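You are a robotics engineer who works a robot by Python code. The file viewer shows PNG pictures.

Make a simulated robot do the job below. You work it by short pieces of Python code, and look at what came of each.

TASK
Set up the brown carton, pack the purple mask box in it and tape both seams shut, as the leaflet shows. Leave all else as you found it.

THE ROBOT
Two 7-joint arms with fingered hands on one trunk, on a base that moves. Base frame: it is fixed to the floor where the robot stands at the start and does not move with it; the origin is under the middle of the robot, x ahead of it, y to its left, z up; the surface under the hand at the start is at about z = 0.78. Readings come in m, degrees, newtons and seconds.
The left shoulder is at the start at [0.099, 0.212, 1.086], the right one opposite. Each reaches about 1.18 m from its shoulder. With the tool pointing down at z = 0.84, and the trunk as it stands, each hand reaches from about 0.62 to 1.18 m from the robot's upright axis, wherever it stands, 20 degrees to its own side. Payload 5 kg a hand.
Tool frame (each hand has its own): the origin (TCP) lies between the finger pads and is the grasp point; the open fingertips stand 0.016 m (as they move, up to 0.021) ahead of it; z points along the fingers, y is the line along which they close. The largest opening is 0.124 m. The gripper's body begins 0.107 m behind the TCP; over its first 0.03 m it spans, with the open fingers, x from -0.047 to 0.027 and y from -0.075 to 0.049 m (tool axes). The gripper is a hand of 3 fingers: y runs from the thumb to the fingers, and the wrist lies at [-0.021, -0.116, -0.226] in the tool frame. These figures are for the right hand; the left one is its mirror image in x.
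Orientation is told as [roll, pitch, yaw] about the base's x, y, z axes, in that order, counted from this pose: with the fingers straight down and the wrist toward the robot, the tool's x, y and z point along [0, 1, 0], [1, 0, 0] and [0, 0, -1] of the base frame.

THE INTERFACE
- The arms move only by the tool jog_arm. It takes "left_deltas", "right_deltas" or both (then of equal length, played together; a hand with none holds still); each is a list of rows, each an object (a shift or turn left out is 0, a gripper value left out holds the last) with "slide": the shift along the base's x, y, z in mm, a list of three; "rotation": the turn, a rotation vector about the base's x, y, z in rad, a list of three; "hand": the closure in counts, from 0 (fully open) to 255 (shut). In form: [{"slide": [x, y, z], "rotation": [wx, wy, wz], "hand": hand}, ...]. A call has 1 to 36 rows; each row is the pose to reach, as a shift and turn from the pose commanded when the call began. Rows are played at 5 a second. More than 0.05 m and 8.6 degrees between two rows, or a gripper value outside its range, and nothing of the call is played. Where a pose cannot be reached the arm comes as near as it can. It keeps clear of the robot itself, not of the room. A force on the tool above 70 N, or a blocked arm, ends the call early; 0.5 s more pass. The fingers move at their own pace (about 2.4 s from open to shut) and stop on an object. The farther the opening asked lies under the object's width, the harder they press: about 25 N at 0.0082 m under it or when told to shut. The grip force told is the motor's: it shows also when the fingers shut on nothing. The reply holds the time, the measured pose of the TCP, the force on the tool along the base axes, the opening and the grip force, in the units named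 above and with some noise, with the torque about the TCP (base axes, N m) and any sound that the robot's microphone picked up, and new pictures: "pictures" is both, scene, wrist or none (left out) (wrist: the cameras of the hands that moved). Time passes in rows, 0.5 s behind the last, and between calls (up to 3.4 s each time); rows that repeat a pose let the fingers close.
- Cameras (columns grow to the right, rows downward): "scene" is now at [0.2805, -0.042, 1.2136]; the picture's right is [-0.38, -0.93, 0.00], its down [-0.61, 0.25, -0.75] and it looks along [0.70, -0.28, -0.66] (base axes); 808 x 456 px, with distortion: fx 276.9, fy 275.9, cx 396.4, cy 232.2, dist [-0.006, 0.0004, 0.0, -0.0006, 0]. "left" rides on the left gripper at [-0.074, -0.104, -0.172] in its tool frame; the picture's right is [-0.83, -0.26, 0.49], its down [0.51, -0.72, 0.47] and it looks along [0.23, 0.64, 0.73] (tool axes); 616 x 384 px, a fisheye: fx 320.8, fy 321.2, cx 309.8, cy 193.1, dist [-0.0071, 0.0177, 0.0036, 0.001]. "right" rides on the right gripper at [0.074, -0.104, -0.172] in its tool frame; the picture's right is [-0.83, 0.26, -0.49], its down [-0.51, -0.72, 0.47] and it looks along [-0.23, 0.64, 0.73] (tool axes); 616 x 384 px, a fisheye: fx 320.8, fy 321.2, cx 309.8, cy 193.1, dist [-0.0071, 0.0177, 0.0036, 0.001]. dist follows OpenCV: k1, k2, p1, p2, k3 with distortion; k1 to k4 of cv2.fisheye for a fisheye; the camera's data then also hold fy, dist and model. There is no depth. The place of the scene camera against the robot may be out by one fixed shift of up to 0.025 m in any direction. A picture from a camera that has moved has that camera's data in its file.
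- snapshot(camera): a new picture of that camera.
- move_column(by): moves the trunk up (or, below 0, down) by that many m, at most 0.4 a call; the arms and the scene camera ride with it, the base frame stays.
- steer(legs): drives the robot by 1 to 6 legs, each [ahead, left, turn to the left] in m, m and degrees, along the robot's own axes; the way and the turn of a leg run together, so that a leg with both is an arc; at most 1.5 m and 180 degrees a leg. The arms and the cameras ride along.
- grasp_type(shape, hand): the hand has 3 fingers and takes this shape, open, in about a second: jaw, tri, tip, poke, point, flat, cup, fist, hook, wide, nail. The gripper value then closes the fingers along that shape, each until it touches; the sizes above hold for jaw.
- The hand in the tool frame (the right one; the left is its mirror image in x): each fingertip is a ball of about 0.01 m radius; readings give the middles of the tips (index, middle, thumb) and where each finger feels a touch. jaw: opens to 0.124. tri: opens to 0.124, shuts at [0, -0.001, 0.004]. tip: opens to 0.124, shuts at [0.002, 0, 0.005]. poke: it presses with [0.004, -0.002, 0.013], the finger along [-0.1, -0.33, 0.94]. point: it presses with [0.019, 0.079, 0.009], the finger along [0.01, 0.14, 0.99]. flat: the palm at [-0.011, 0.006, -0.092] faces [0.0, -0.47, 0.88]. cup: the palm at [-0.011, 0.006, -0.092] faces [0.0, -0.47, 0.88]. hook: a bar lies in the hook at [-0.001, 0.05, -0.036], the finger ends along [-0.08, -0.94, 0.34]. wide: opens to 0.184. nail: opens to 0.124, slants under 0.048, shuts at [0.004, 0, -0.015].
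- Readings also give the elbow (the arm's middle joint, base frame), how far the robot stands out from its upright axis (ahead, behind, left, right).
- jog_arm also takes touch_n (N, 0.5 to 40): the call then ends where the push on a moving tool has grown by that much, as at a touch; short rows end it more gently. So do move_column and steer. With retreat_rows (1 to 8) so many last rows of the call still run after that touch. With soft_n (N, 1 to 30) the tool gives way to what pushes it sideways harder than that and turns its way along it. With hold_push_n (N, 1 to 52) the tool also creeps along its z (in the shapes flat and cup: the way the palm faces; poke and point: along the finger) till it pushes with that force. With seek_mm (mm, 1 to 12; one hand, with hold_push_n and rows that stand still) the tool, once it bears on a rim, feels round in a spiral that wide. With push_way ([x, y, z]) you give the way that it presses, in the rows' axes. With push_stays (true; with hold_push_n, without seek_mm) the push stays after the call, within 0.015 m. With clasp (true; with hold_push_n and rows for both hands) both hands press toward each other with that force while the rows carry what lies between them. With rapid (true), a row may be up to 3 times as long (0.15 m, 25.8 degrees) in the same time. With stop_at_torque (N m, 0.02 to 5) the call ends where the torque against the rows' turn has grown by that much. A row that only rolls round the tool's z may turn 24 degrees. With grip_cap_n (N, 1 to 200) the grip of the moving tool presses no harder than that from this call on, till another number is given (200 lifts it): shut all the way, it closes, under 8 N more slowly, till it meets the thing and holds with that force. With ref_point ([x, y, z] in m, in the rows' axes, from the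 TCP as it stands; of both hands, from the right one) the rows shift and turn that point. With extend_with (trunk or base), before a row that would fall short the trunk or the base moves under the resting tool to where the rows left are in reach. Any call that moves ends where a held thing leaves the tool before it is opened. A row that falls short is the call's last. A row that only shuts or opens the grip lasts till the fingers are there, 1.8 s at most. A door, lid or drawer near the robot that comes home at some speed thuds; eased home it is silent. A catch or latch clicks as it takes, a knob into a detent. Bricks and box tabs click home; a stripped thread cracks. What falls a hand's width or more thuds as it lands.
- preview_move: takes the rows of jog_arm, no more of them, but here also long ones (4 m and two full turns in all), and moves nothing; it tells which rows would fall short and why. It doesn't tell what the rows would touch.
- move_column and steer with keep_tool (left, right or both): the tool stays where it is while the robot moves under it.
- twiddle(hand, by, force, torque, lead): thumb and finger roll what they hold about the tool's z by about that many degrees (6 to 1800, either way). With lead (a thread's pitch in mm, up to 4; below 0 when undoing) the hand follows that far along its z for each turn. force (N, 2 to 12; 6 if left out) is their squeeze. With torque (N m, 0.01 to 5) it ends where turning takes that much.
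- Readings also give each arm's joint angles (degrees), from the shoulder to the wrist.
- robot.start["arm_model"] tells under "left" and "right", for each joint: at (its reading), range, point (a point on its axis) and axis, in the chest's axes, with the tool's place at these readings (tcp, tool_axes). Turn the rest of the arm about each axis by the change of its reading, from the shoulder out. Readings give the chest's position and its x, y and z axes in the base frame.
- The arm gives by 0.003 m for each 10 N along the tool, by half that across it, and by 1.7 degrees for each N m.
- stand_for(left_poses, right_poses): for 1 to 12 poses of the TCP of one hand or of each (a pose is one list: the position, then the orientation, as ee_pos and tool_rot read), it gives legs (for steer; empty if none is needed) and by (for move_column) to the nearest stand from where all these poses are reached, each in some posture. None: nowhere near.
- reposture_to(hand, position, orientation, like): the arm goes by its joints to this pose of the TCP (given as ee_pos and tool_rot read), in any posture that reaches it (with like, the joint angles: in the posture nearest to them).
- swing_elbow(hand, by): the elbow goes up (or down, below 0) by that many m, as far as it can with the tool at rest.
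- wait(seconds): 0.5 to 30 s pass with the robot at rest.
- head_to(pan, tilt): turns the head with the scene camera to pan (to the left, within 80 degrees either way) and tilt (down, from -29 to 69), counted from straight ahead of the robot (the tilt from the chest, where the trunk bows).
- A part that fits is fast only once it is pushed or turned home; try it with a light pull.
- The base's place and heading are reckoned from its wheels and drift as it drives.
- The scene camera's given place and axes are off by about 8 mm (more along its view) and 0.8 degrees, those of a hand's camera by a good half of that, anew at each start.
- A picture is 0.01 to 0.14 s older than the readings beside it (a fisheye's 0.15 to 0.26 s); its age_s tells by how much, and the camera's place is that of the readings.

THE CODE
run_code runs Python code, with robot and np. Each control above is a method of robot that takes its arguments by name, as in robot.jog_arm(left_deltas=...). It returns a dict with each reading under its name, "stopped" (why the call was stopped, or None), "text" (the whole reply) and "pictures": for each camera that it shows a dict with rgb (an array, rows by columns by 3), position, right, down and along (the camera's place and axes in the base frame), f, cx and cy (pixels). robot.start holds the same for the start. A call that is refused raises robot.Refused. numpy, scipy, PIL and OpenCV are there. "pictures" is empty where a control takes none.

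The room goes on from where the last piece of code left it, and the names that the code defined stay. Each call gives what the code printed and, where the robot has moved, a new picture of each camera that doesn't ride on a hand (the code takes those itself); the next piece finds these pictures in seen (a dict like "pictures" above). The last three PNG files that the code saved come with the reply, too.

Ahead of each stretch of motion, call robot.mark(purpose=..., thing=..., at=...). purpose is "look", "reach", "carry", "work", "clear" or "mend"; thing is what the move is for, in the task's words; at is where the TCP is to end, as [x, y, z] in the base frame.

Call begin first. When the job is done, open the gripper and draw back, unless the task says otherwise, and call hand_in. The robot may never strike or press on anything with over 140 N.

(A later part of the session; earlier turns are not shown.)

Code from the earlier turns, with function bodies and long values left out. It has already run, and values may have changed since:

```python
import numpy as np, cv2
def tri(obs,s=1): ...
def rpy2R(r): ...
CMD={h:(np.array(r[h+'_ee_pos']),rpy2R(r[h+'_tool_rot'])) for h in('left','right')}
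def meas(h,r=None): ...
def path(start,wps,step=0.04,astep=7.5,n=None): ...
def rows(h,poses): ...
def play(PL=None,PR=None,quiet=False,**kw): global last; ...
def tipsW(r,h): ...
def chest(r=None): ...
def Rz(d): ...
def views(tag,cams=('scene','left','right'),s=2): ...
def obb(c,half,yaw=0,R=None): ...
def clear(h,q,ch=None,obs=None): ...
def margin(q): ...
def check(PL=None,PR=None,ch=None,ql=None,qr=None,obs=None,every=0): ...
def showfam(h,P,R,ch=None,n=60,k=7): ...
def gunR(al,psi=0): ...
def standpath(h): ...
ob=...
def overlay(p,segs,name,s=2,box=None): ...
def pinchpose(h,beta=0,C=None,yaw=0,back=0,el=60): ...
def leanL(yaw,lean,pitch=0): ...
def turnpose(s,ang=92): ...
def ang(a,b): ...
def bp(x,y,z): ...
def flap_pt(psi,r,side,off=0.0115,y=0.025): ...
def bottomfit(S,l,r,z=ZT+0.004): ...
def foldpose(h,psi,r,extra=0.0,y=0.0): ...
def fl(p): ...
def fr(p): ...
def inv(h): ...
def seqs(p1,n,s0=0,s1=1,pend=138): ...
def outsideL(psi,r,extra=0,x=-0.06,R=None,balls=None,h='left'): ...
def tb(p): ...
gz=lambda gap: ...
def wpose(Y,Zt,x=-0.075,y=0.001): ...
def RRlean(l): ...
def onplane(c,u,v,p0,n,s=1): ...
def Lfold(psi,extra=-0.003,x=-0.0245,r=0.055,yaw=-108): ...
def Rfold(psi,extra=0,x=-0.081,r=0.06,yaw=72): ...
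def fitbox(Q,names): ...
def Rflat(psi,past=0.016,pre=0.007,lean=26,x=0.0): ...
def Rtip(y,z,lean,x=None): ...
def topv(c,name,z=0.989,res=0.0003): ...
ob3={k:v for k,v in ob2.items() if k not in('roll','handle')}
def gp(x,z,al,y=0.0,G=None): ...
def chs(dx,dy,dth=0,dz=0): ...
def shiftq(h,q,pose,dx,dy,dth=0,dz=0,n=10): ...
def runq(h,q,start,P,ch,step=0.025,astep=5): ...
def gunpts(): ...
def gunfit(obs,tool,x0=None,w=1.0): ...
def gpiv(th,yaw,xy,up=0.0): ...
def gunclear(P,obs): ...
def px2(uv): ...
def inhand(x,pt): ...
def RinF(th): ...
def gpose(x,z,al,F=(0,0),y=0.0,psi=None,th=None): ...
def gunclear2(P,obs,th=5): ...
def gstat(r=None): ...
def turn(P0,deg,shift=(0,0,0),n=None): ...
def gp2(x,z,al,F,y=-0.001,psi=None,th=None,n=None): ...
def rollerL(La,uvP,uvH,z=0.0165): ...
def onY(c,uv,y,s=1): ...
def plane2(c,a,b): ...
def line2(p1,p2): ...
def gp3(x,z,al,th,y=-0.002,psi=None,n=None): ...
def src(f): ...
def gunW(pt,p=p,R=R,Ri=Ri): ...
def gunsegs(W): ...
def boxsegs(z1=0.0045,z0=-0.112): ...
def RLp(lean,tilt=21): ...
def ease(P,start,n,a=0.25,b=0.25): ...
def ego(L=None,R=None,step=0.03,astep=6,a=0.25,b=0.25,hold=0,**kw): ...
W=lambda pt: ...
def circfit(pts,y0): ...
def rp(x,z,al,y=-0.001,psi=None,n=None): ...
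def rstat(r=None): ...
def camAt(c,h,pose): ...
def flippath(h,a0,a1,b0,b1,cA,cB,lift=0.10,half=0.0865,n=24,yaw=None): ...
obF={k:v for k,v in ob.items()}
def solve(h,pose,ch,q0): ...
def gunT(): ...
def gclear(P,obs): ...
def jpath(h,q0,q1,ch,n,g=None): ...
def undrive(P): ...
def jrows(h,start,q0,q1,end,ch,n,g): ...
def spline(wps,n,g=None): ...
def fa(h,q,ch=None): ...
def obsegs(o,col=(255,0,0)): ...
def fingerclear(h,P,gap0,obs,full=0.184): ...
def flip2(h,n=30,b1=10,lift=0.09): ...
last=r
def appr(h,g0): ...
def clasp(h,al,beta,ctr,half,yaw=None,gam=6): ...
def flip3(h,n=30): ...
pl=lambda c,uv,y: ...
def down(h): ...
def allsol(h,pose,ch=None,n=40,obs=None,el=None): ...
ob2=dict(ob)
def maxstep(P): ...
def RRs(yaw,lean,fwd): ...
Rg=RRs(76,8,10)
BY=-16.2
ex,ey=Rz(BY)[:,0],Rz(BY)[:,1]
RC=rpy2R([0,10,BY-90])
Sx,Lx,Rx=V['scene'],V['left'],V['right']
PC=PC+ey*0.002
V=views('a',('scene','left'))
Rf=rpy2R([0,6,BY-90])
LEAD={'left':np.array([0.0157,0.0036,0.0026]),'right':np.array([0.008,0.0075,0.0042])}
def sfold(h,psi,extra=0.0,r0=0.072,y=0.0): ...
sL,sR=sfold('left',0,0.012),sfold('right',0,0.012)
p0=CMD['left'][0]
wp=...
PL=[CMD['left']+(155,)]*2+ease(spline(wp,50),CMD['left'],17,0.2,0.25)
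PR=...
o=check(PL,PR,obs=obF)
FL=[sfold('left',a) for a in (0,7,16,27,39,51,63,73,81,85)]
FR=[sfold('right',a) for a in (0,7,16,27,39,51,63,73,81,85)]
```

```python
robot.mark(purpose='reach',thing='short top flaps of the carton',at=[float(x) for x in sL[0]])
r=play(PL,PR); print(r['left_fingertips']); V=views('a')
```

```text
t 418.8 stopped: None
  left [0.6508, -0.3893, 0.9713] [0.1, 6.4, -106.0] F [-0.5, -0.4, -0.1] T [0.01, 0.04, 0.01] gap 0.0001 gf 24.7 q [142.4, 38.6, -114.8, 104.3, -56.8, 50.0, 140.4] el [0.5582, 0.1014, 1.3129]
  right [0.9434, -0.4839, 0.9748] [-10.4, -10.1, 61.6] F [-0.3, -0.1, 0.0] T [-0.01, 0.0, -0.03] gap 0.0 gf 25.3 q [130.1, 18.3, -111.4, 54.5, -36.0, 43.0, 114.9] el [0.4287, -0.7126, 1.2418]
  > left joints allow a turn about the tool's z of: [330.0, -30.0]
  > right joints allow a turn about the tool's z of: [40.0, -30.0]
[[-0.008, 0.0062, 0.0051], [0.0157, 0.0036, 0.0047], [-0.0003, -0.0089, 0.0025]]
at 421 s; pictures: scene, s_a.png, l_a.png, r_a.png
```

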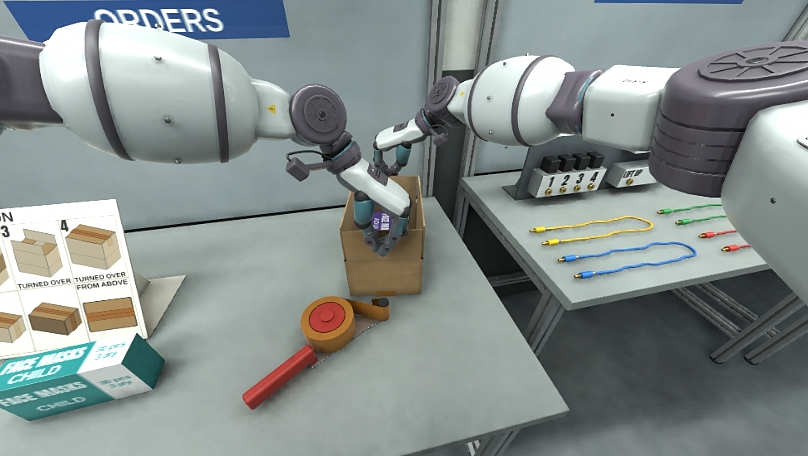

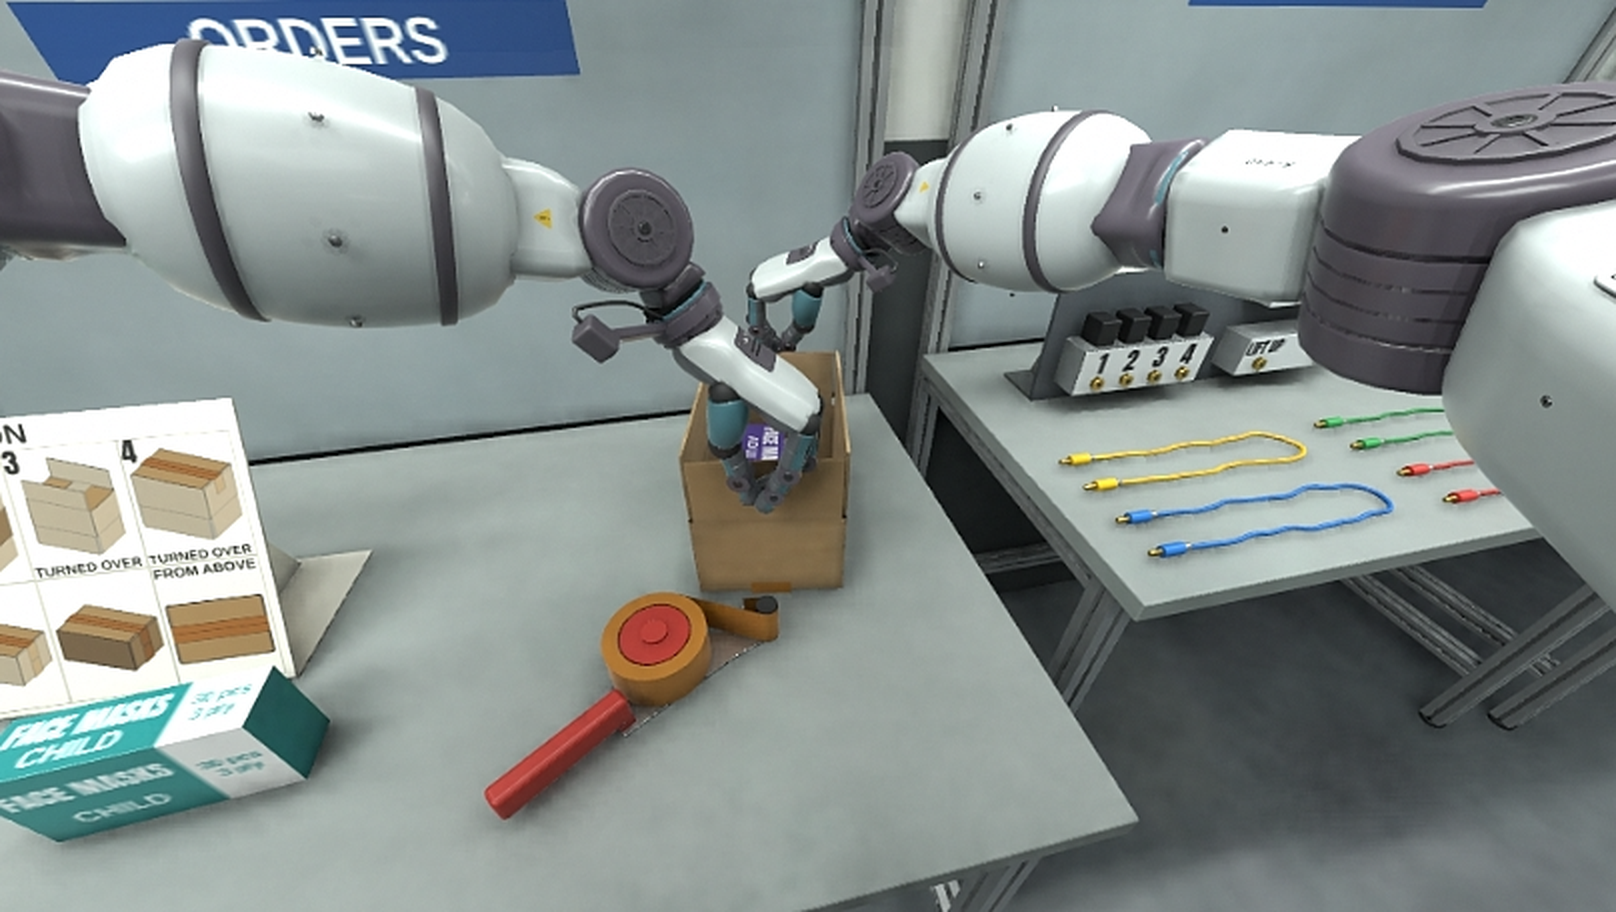

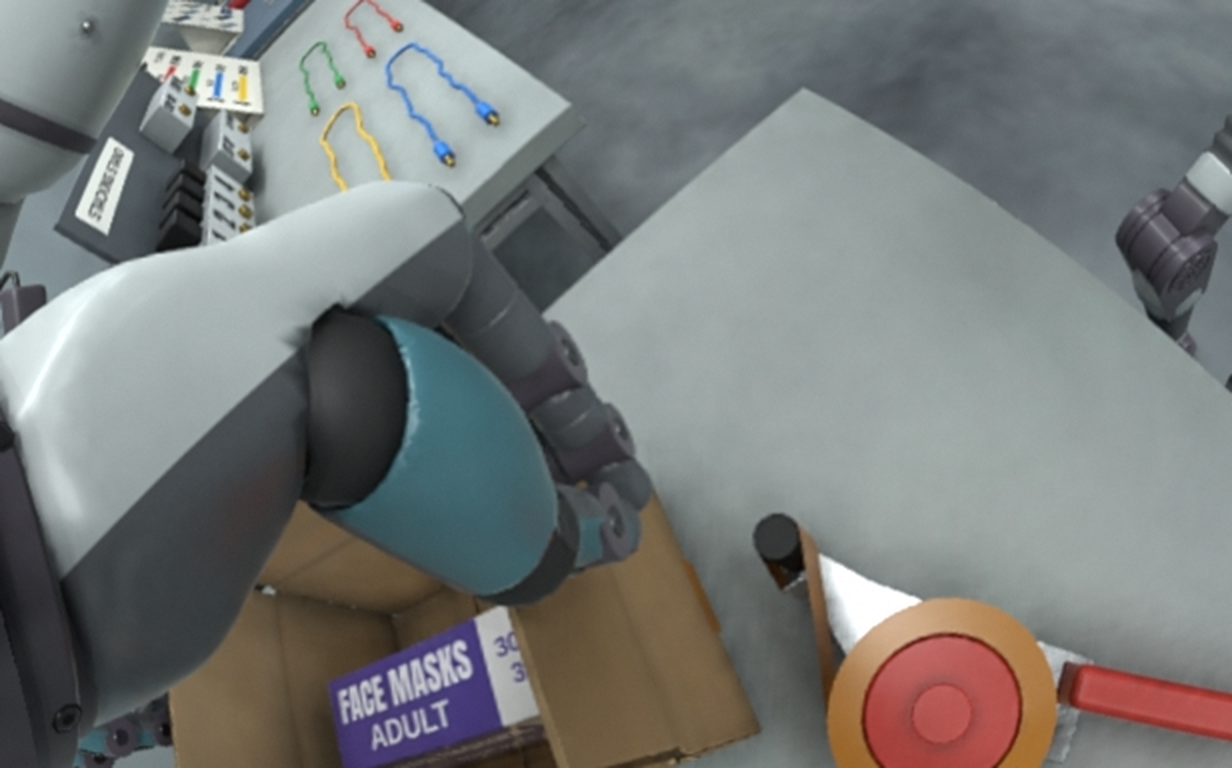

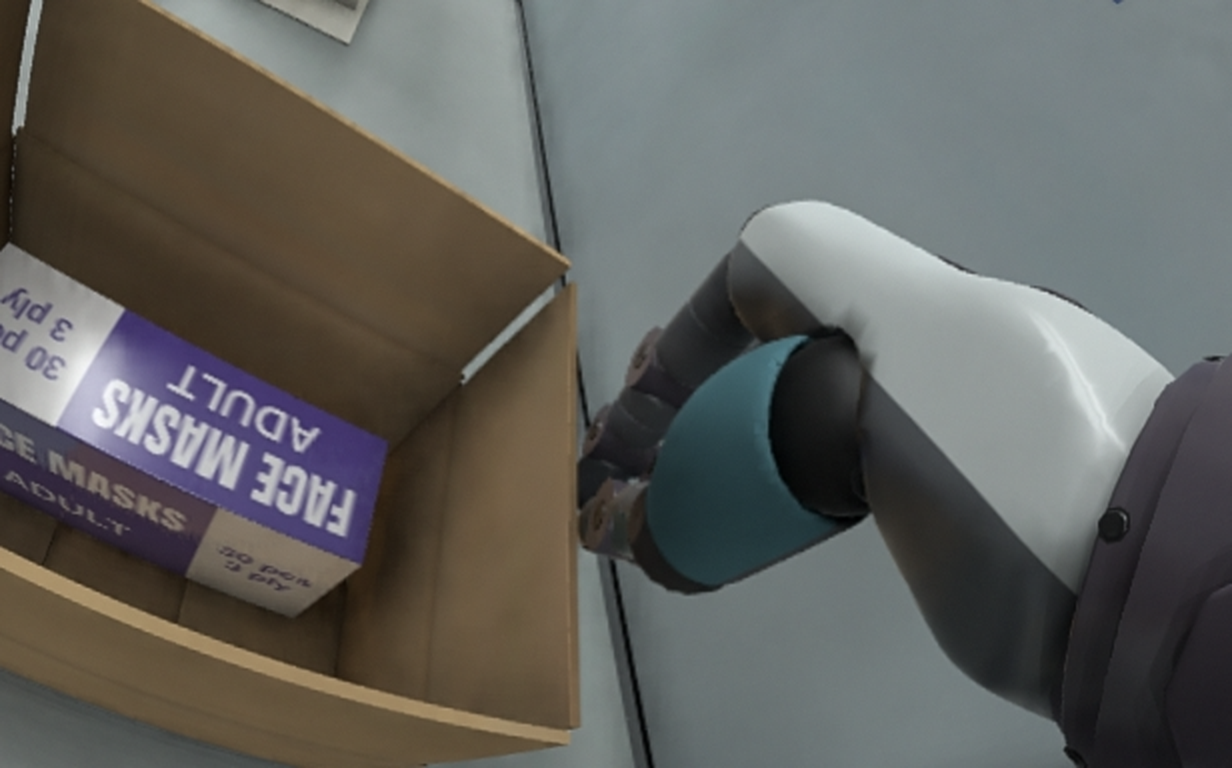

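```python
robot.mark(purpose='work',thing='fold the short top flaps in',at=[float(x) for x in FL[-1][0]])
r=play(FL+[FL[-1]]*2,FR+[FR[-1]]*2); V=views('a')
```

```text
t 423.6 stopped: None
  left [0.7263, -0.4123, 0.9188] [0.1, 6.3, -106.0] F [-1.3, 0.3, 5.1] T [-0.05, 0.08, -0.01] gap 0.0001 gf 25.0 q [134.8, 33.2, -113.7, 90.1, -54.5, 51.4, 131.0] el [0.5827, 0.0493, 1.2652]
  right [0.8663, -0.461, 0.9208] [-10.3, -10.2, 61.8] F [-1.2, -0.9, 2.5] T [0.02, 0.06, -0.01] gap 0.0 gf 24.4 q [132.2, 25.6, -117.2, 75.0, -40.3, 29.7, 121.7] el [0.3905, -0.7615, 1.2551]
  > left_mean force: [-1.58, -0.05, 6.5]
  > right_mean force: [-0.04, -0.29, 3.15]
  > left joints allow a turn about the tool's z of: [90.0, -30.0]
  > right joints allow a turn about the tool's z of: [30.0, -170.0]
at 425 s; pictures: scene, s_a.png, l_a.png, r_a.png
```

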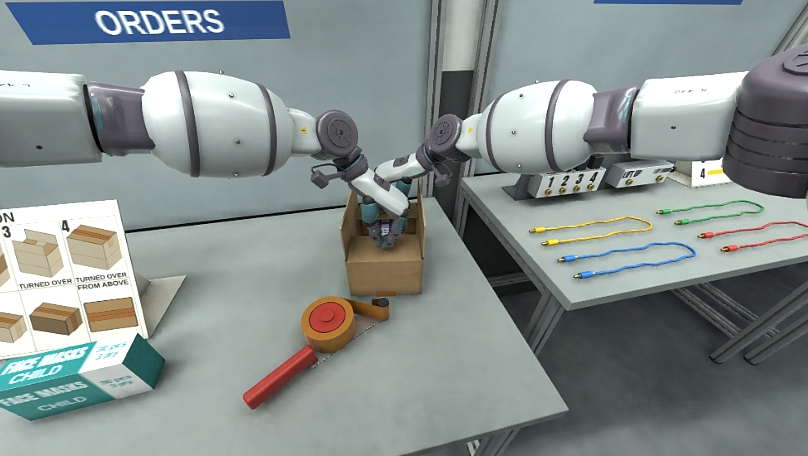

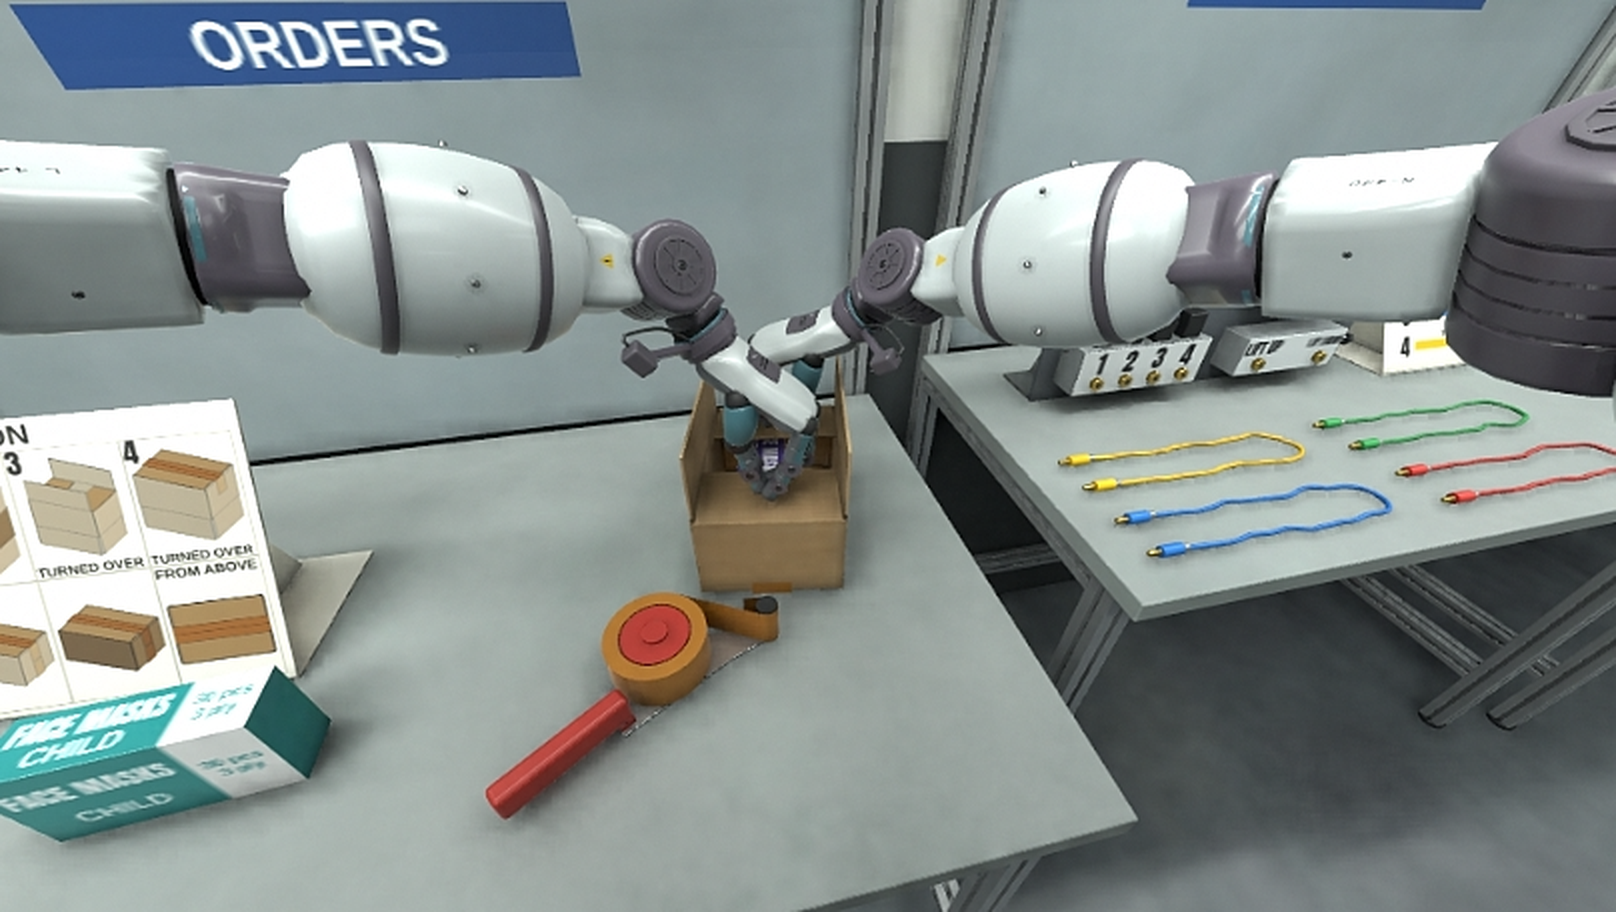

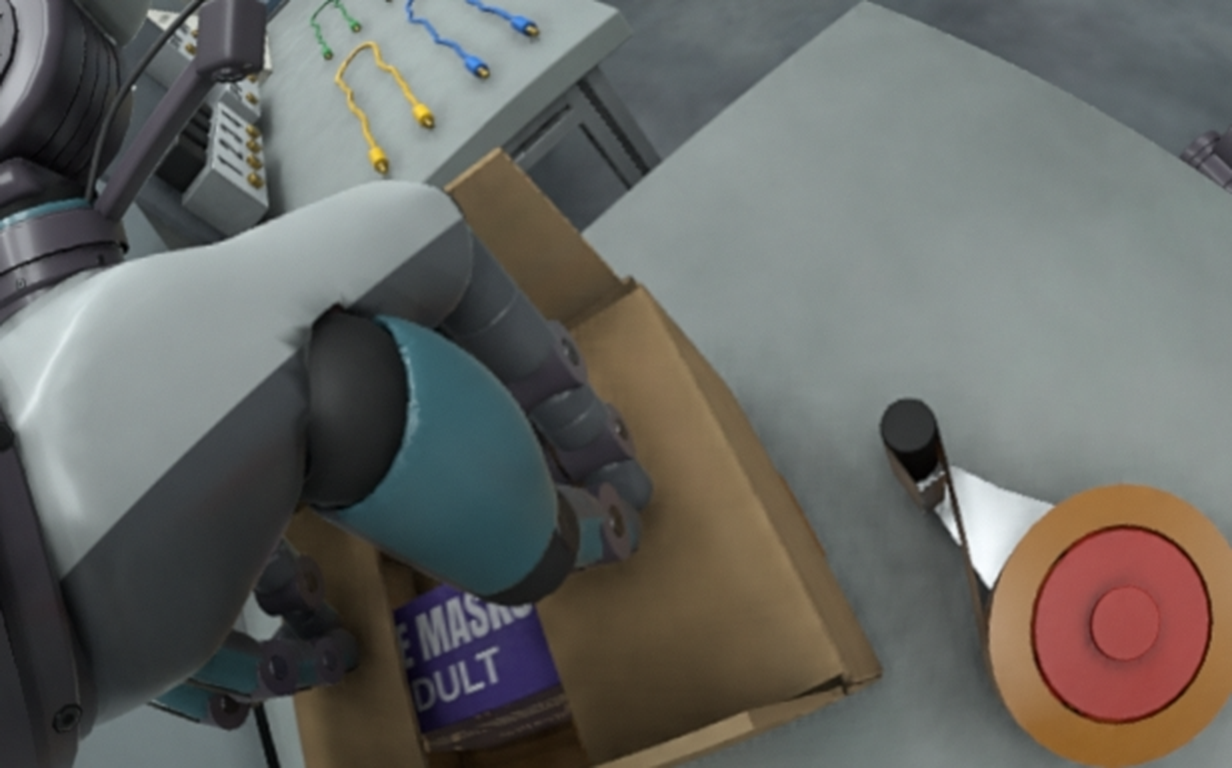

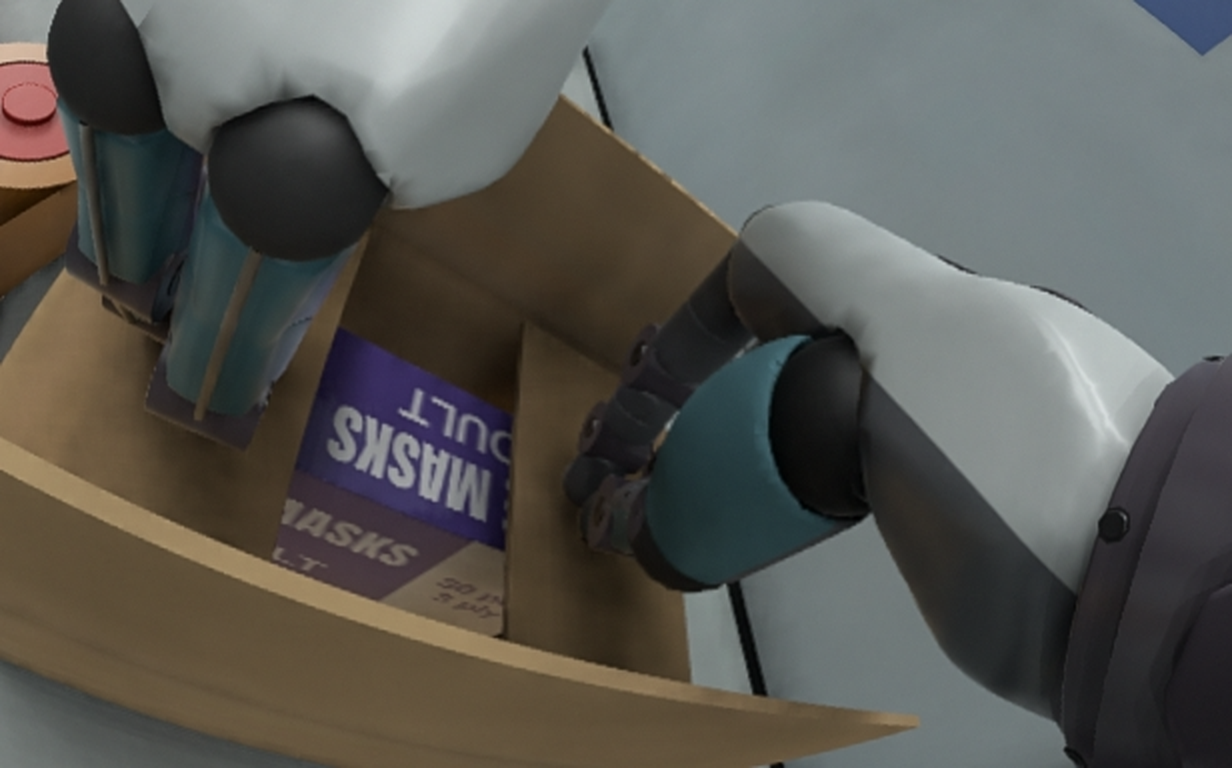

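```python
SPH=np.array([[0.008,0.0075,0.0042],[-0.016,0.003,0.0026],[0,-0.005,0.002],[-0.017,0.020,-0.006],[0.008,0.024,-0.006],[0,-0.016,-0.024]]); SR=np.array([0.01,0.01,0.01,0.0105,0.0105,0.011])
def rlong(psis,x=0.0,r0=0.074,l0=72,l1=38,yaw=90):
    """right hand, shut, rolling without slip on the right long flap; returns a pose for each angle"""
    def frame(ps):
        a=np.radians(ps); return np.array([0,np.sin(a),np.cos(a)]),np.array([0,-np.cos(a),np.sin(a)])
    def Rof(ps): return rpy2R([0,-(l0+(l1-l0)*ps/90),yaw])
    def rel(ps):
        d,n=frame(ps); S=SPH@Rof(ps).T; return S@d,S@n-SR
    out={}; sd,sn=rel(0); i=np.argmin(sn); rt=r0-sd[i]
    for ps in range(0,96):
        sd,sn=rel(ps); i=np.argmin(sn); d,n=frame(ps); nt=0.0015-sn[i]
        out[ps]=(bp(*(np.array([x,-0.085,0.004])+d*rt+n*nt)),Rz(BY)@Rof(ps),255,rt+sd[i],i)
        sd2,_=rel(ps+1); rt=rt+sd[i]-sd2[i]-SR[i]*np.radians(1+(l1-l0)/90)
    return [out[p] for p in psis]
for p,ps in zip(rlong([0,20,45,70,90]),[0,20,45,70,90]): print(ps,tb(p[0]).round(4),round(p[3],4),p[4])
qL0=np.array(last['left_joint angles']); qR0=np.array(last['right_joint angles']); ch0=chest()
RB=rpy2R([0,0,BY]); hov=(bp(0,0.028,0.10),RB,75)
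relL=[sfold('left',a) for a in (72,58,46)]; upL=(relL[-1][0]+[0,0,0.05],Rf,200)
qu=runq('left',qL0,meas('left'),relL+[upL],ch0)[0][-1]; print(qu.round(0),fa('left',qu)); qt,e=solve('left',hov,None,[125,36,-100,101,53,-71,71]); print(qt.round(0),fa('left',qt))
for y1 in (-80,-65,-50):
  for ln in (35,50,65):
    for z in (0.15,0.19):
        R1=Rz(y1)@rpy2R([0,-ln,0])
        wp=[upL,(bp(-0.05,0.0,z),R1,75),(bp(-0.01,0.02,0.145),Rz(-28)@rpy2R([0,-14,0]),75),hov]
        P=spline(wp,28); qs,e=runq('left',qu,upL[:2],P,ch0)
        if qs[-1][5]<0 and e<0.002: print(y1,ln,z,qs[-1].round(0),min(margin(q) for q in qs),'%.3f %s %s'%min(clear('left',q,ch0,ob2) for q in qs))
```

```text
0 [-0.     -0.1028  0.0722] 0.074 0
20 [ 0.     -0.0783  0.0705] 0.0718 0
45 [ 0.     -0.052   0.0573] 0.0564 2
70 [ 0.     -0.0364  0.0381] 0.0537 2
90 [-0.     -0.0308  0.0202] 0.0515 2
[ 141.   35. -112.   93.  -52.   56.  134.] (array([ 0.43, -0.89, -0.16]), array([-0.24, -0.49, -0.84]), array([ 0.76, -0.33,  1.24]))
[129.  36. -96.  99.  62. -72.  69.] (array([ 0.28, -0.96, -0.03]), array([ 0.57, -0.26, -0.78]), array([ 0.71, -0.36,  1.22]))
-80 35 0.15 [ 163.   17. -146.   99.   85.  -35.   82.] (1, 3) 0.084 palm2 carton
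-80 35 0.19 [ 163.   17. -146.   99.   85.  -35.   82.] (1, 3) 0.084 palm2 carton
-80 50 0.15 [ 163.   17. -146.   99.   85.  -35.   82.] (1, 3) 0.084 palm2 carton
-80 50 0.19 [ 163.   17. -146.   99.   85.  -35.   82.] (1, 3) 0.084 palm2 carton
-80 65 0.15 [ 137.   34. -107.   99.   66.  -65.   72.] (28, 4) 0.058 f18 purple
-80 65 0.19 [ 141.   33. -113.   99.   69.  -62.   74.] (27, 1) 0.084 palm2 carton
-65 35 0.15 [ 163.   17. -146.   99.   85.  -35.   82.] (1, 3) 0.084 palm2 carton
-65 35 0.19 [ 163.   17. -146.   99.   85.  -35.   82.] (1, 3) 0.084 palm2 carton
-65 50 0.15 [ 163.   17. -146.   99.   85.  -35.   82.] (1, 3) 0.084 palm2 carton
-65 50 0.19 [ 163.   17. -146.   99.   85.  -35.   82.] (1, 3) 0.084 palm2 carton
-65 65 0.15 [131.  35. -99.  99.  63. -70.  70.] (26, 4) 0.049 f26 teal
-65 65 0.19 [ 136.   34. -105.   99.   66.  -66.   72.] (25, 4) 0.081 f34 teal
-50 35 0.15 [ 163.   17. -146.   99.   85.  -35.   82.] (1, 3) 0.084 palm2 carton
-50 35 0.19 [ 163.   17. -146.   99.   85.  -35.   82.] (1, 3) 0.084 palm2 carton
-50 50 0.15 [ 163.   17. -146.   99.   85.  -35.   82.] (1, 3) 0.084 palm2 carton
-50 50 0.19 [ 163.   17. -146.   99.   85.  -35.   82.] (1, 3) 0.084 palm2 carton
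-50 65 0.15 [ 148.   30. -122.   99.   73.  -55.   76.] (20, 1) 0.056 palm1 carton
-50 65 0.19 [ 156.   24. -135.   99.   79.  -45.   80.] (11, 1) 0.084 palm2 carton
at 425 s; pictures: none, as the robot has not moved
```

```python
for d_ in (ob,ob2,ob3,obF): d_.pop('purple',None)
wp=[CMD['left']+(255,)]+relL+[(upL[0],Rf,255),(bp(-0.055,0.01,0.185),Rz(-70)@rpy2R([0,-66,0]),160),(bp(-0.012,0.022,0.15),Rz(-28)@rpy2R([0,-16,0]),75),hov]
PL=ease(spline(wp,60),CMD['left'],34,0.12,0.15)
s0=rlong([0])[0]; stR=(s0[0]-ey*0.012,s0[1],255)
relR=[sfold('right',a) for a in (72,58,46)]
wp=[CMD['right']+(255,)]+relR+[(bp(0.085,-0.03,0.12),RRs(80,15,8),255),(bp(0.05,-0.115,0.13),RRs(86,42,3),255),(stR[0]-ey*0.006+[0,0,0.02],RRs(90,66,0),255),stR]
PR=ease(spline(wp,60),CMD['right'],24,0.15,0.2); PR+=[PR[-1]]*10
o=check(PL,PR,obs=obF); print(maxstep(PL),maxstep(PR))
flaps={'lf':obb(bp(0,0.0855,0.045),(0.12,0.002,0.047),BY),'rf':obb(bp(0,-0.0855,0.045),(0.12,0.002,0.047),BY)}
print(fingerclear('left',PL,0,flaps),fingerclear('right',PR,0,flaps),min(clear('left',q,None,flaps) for q in o['left']),min(clear('right',q,None,flaps) for q in o['right']))
print('tcp distance',min(np.linalg.norm(a[0]-b[0]) for a,b in zip(PL,PR)),[tb(p[0]).round(3).tolist() for p in PL[::3]])
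print(robot.preview_move(left_deltas=rows('left',PL),right_deltas=rows('right',PR))['text'].split('\n')[0])
```

```text
left n 34 err 0.0000@30 clear 0.070 f34-teal@17 margin (25, 4) @ 21 qend [125.  36. -91.  99.  60. -75.  67.] elbow [0.58 0.07 1.21]
right n 34 err 0.0000@4 clear 0.103 f15-table2@33 margin (30, 3) @ 0 qend [ 94.  38. -73.  64.   6.  70.  72.] elbow [ 0.29 -0.83  1.01]
mutual 0.041 palm2 cam
(np.float64(8.3), np.float64(0.034)) (np.float64(4.1), np.float64(0.023))
(np.float64(0.027613760235554546), 'lf', 33) (np.float64(0.008084646289776332), 'rf', 23) (np.float64(0.0312960136493492), 'palm2', 'rf') (np.float64(0.03147357807453727), 'palm1', 'rf')
tcp distance 0.14549940208600043 [[-0.08, 0.003, 0.024], [-0.101, 0.003, 0.081], [-0.081, 0.004, 0.164], [-0.07, 0.005, 0.199], [-0.063, 0.006, 0.203], [-0.059, 0.009, 0.191], [-0.051, 0.011, 0.182], [-0.04, 0.014, 0.181], [-0.026, 0.017, 0.175], [-0.013, 0.022, 0.153], [-0.003, 0.026, 0.116], [0.0, 0.028, 0.1]]
every row is in reach
at 427 s; pictures: scene
```

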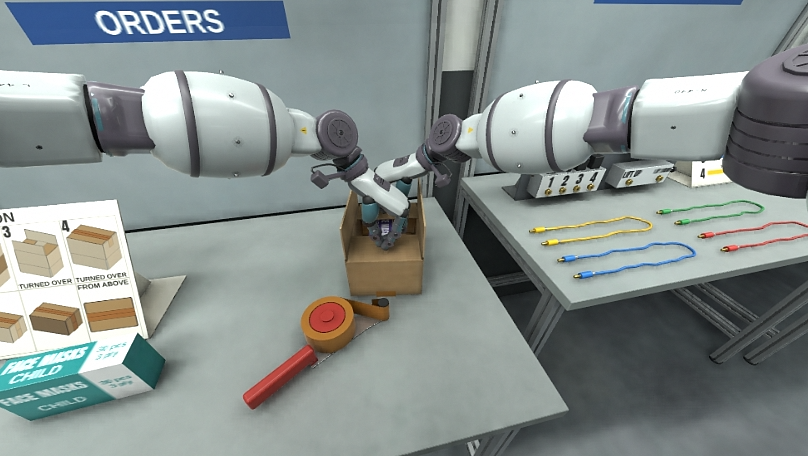

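```python
robot.mark(purpose='reach',thing='top flaps (left to hold the short ones, right to fold the long one)',at=[float(x) for x in hov[0]])
r=play(PL,PR); print(r['left_fingertips']); V=views('a')
```

```text
t 434.7 stopped: None
  left [0.8121, -0.4097, 0.996] [-0.1, 0.3, -16.1] F [-0.1, 0.1, -0.3] T [-0.02, 0.01, 0.03] gap 0.1277 gf 0.2 q [123.1, 35.8, -88.3, 99.2, 59.0, -76.1, 66.1] el [0.5884, 0.0679, 1.2008]
  right [0.7743, -0.5422, 0.9706] [-0.5, -71.6, 73.8] F [0.1, 0.0, 0.6] T [-0.01, -0.01, 0.01] gap 0.0 gf 25.0 q [94.0, 38.3, -73.2, 64.9, 5.5, 68.7, 71.6] el [0.2872, -0.8286, 1.0146]
  > left joints allow a turn about the tool's z of: [200.0, -130.0]
  > right joints allow a turn about the tool's z of: [120.0, -270.0]
[[-0.008, 0.0698, 0.0036], [0.0144, 0.0746, 0.0029], [-0.0001, -0.0743, 0.0008]]
at 437 s; pictures: scene, s_a.png, l_a.png, r_a.png
```

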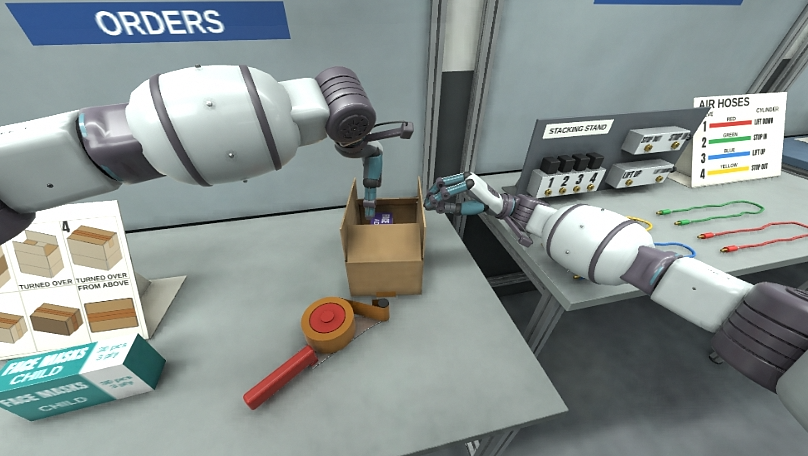

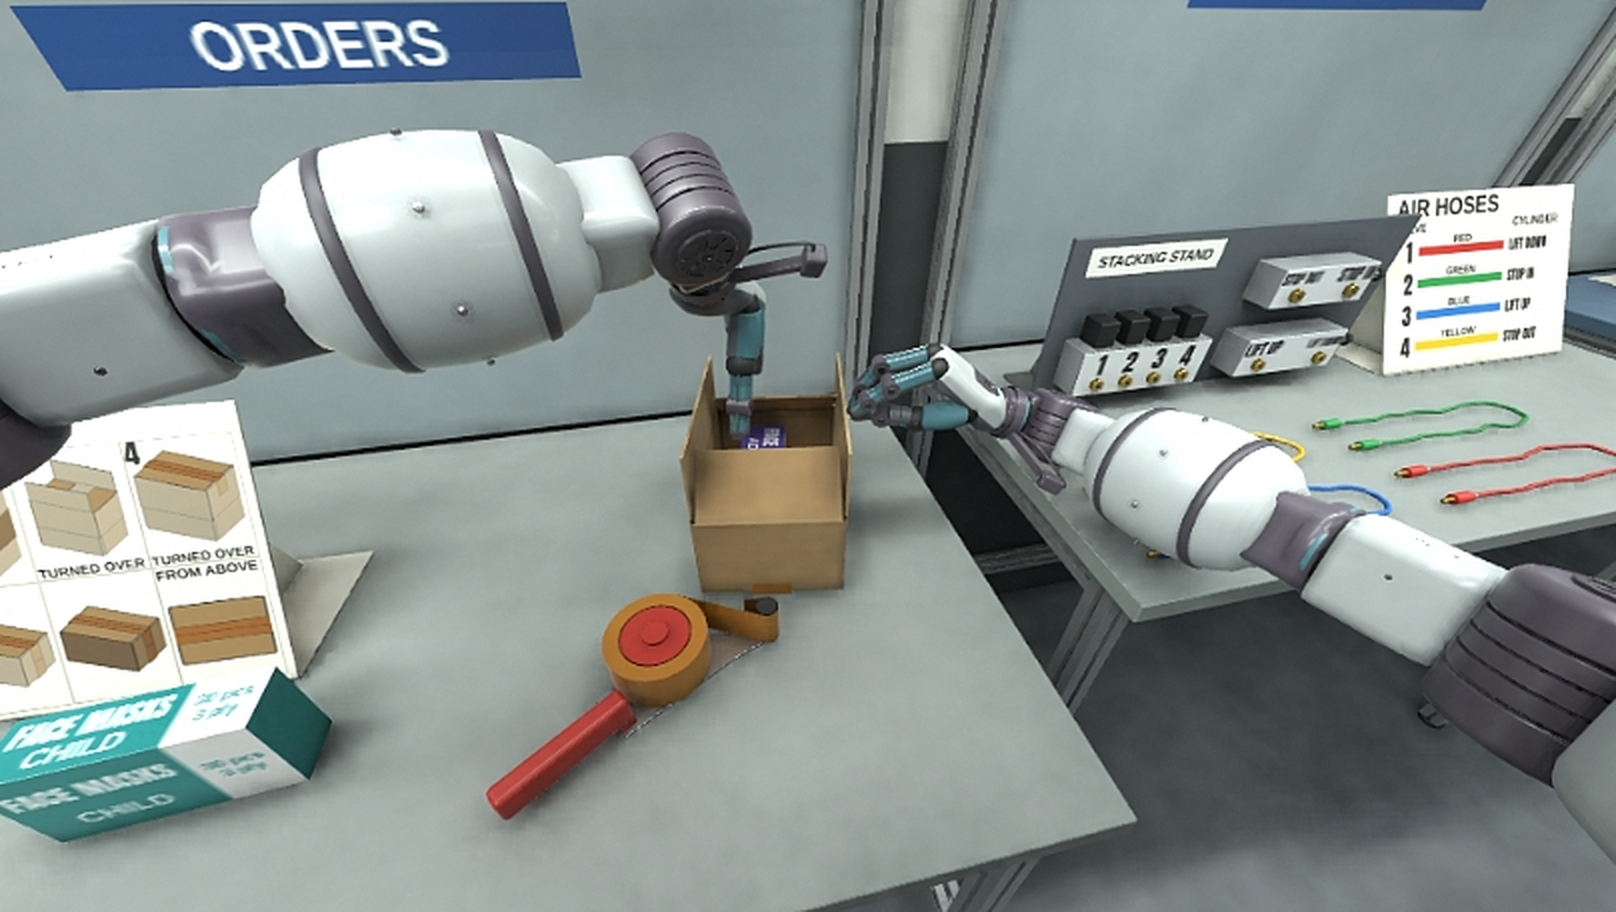

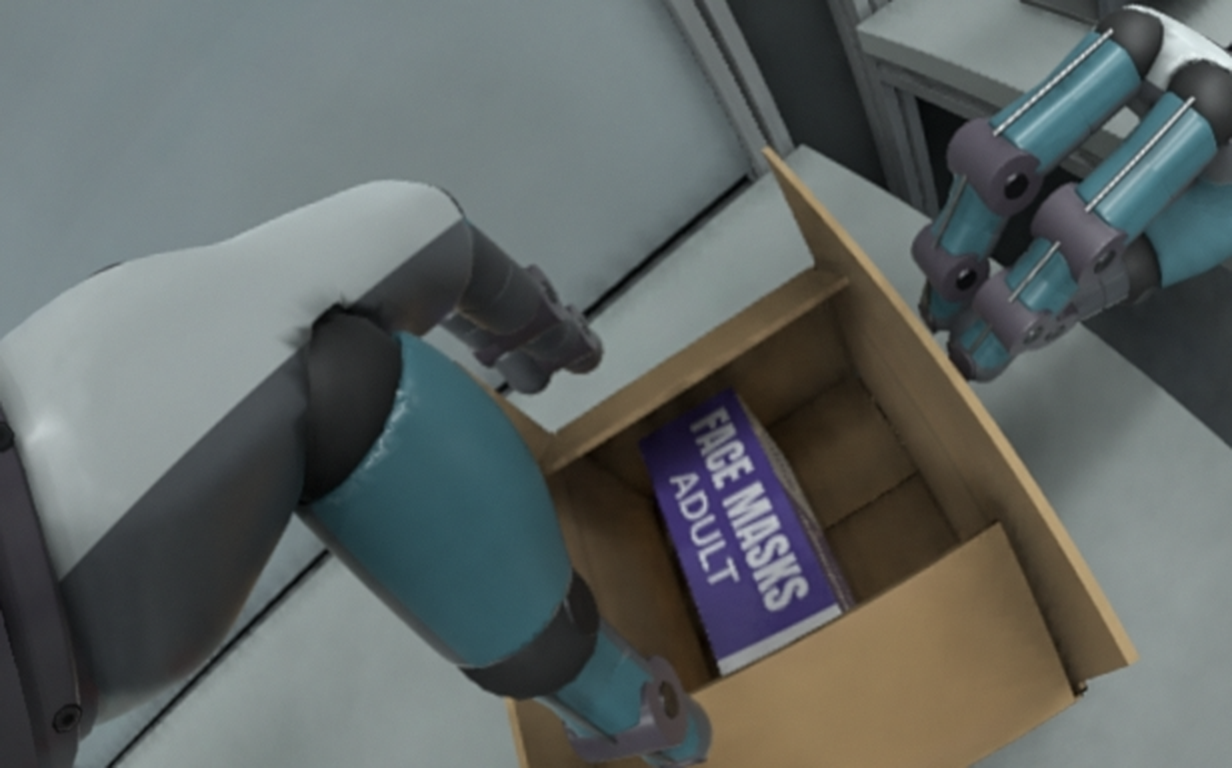

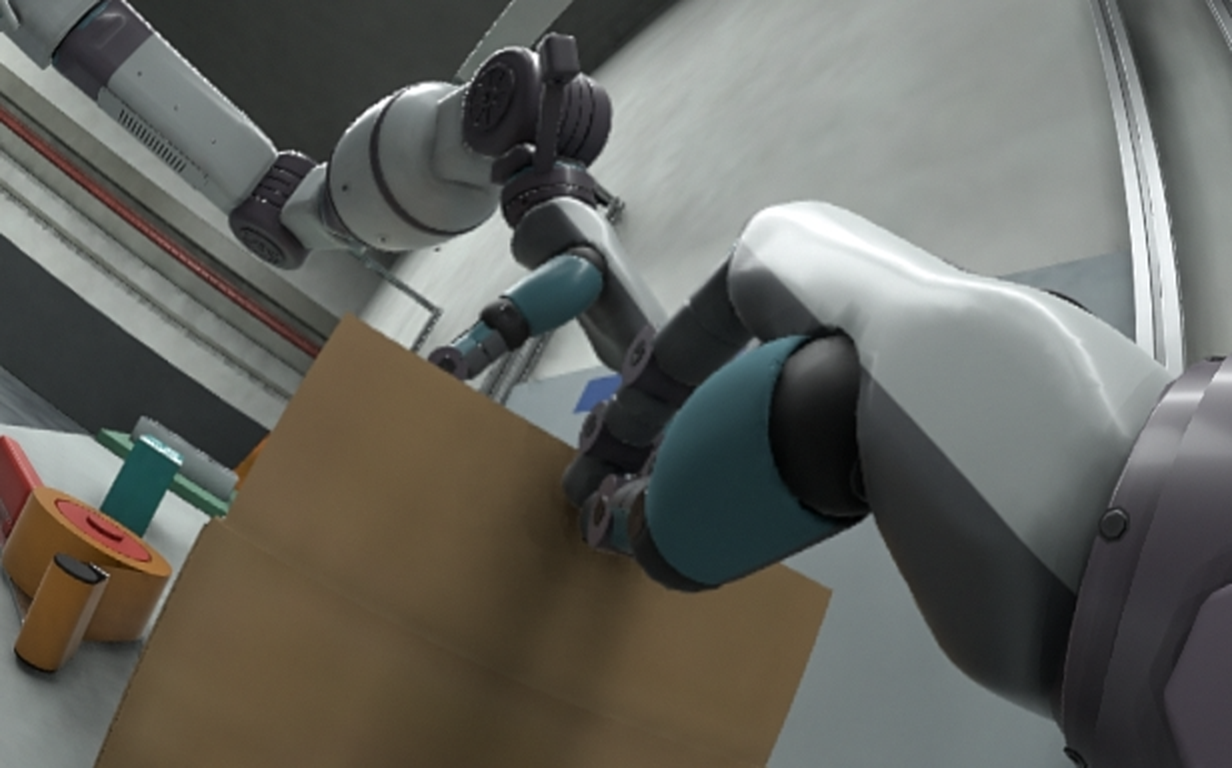

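```python
Sx,Lx,Rx=V['scene'],V['left'],V['right']
for n,obs_ in dict(nearTipR=[(Sx,831,447),(Lx,999,522)],farTipR=[(Sx,833,399),(Lx,846,281)],farTipL=[(Sx,716,400),(Lx,549,470)],NRh=[(Sx,851,456),(Lx,1137,661),(Rx,349,317)],FRh=[(Sx,839,353),(Lx,767,148),(Rx,831,591)],NRc=[(Sx,846,520),(Lx,1083,690),(Rx,224,520)]).items():
    X,e=tri(obs_,2); print(n,tb(X).round(4),e)
print([tb(t).round(4) for t in tipsW(last,'left')])
```

```text
nearTipR [-0.0544 -0.0745  0.0589] [0.0038, 0.0038]
farTipR [ 0.0668 -0.0814  0.0506] [0.002, 0.002]
farTipL [0.064  0.0743 0.0491] [0.0023, 0.0023]
NRh [-0.1135 -0.087   0.0899] [0.001, 0.001, 0.001]
FRh [ 0.1214 -0.0877  0.0905] [0.0013, 0.0016, 0.0005]
NRc [-0.1165 -0.0857  0.0045] [0.0024, 0.0008, 0.002]
[array([0.0709, 0.0217, 0.0945]), array([0.0756, 0.0441, 0.0952]), array([-0.0732,  0.0293,  0.0981])]
at 437 s; pictures: none, as the robot has not moved
```

```python
hp=lambda z,g: (bp(0.001,0.028,z),RB,g)
robot.mark(purpose='work',thing='press both short top flaps flat',at=[float(x) for x in hp(0.008,0)[0]])
PL=[hp(0.088,75),hp(0.074,75),hp(0.064,88),hp(0.055,103),hp(0.046,114),hp(0.037,122),hp(0.028,128),hp(0.020,133),hp(0.013,135),hp(0.009,135),hp(0.007,135)]
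r=play(PL+[PL[-1]]*3,None); print(r['left_fingertips'],[tb(t).round(4) for t in tipsW(r,'left')]); V=views('a',('scene','left'))
```

```text
t 440.2 stopped: None
  left [0.8119, -0.4113, 0.9088] [-0.3, -0.2, -16.1] F [5.7, -1.0, 10.5] T [-0.1, -0.01, -0.02] gap 0.0672 gf 1.3 q [117.9, 35.7, -91.5, 98.9, 52.5, -71.1, 69.3] el [0.5829, 0.0682, 1.1588]
  > left_mean force: [3.67, -0.82, 9.52]
  > left_touch: [[-0.0132, 0.0488, 0.0158], [0.016, 0.0486, 0.0154], [-0.0018, -0.054, -0.007]]
  > right_mean force: [-0.02, 0.02, 0.19]
  > left joints allow a turn about the tool's z of: [210.0, -130.0]
[[-0.0082, 0.044, 0.0053], [0.015, 0.0499, 0.0043], [0.0006, -0.04, 0.003]] [array([0.0454, 0.0198, 0.0062]), array([0.0512, 0.0431, 0.0071]), array([-0.0386,  0.0285,  0.0082])]
at 441 s; pictures: scene, s_a.png, l_a.png
```

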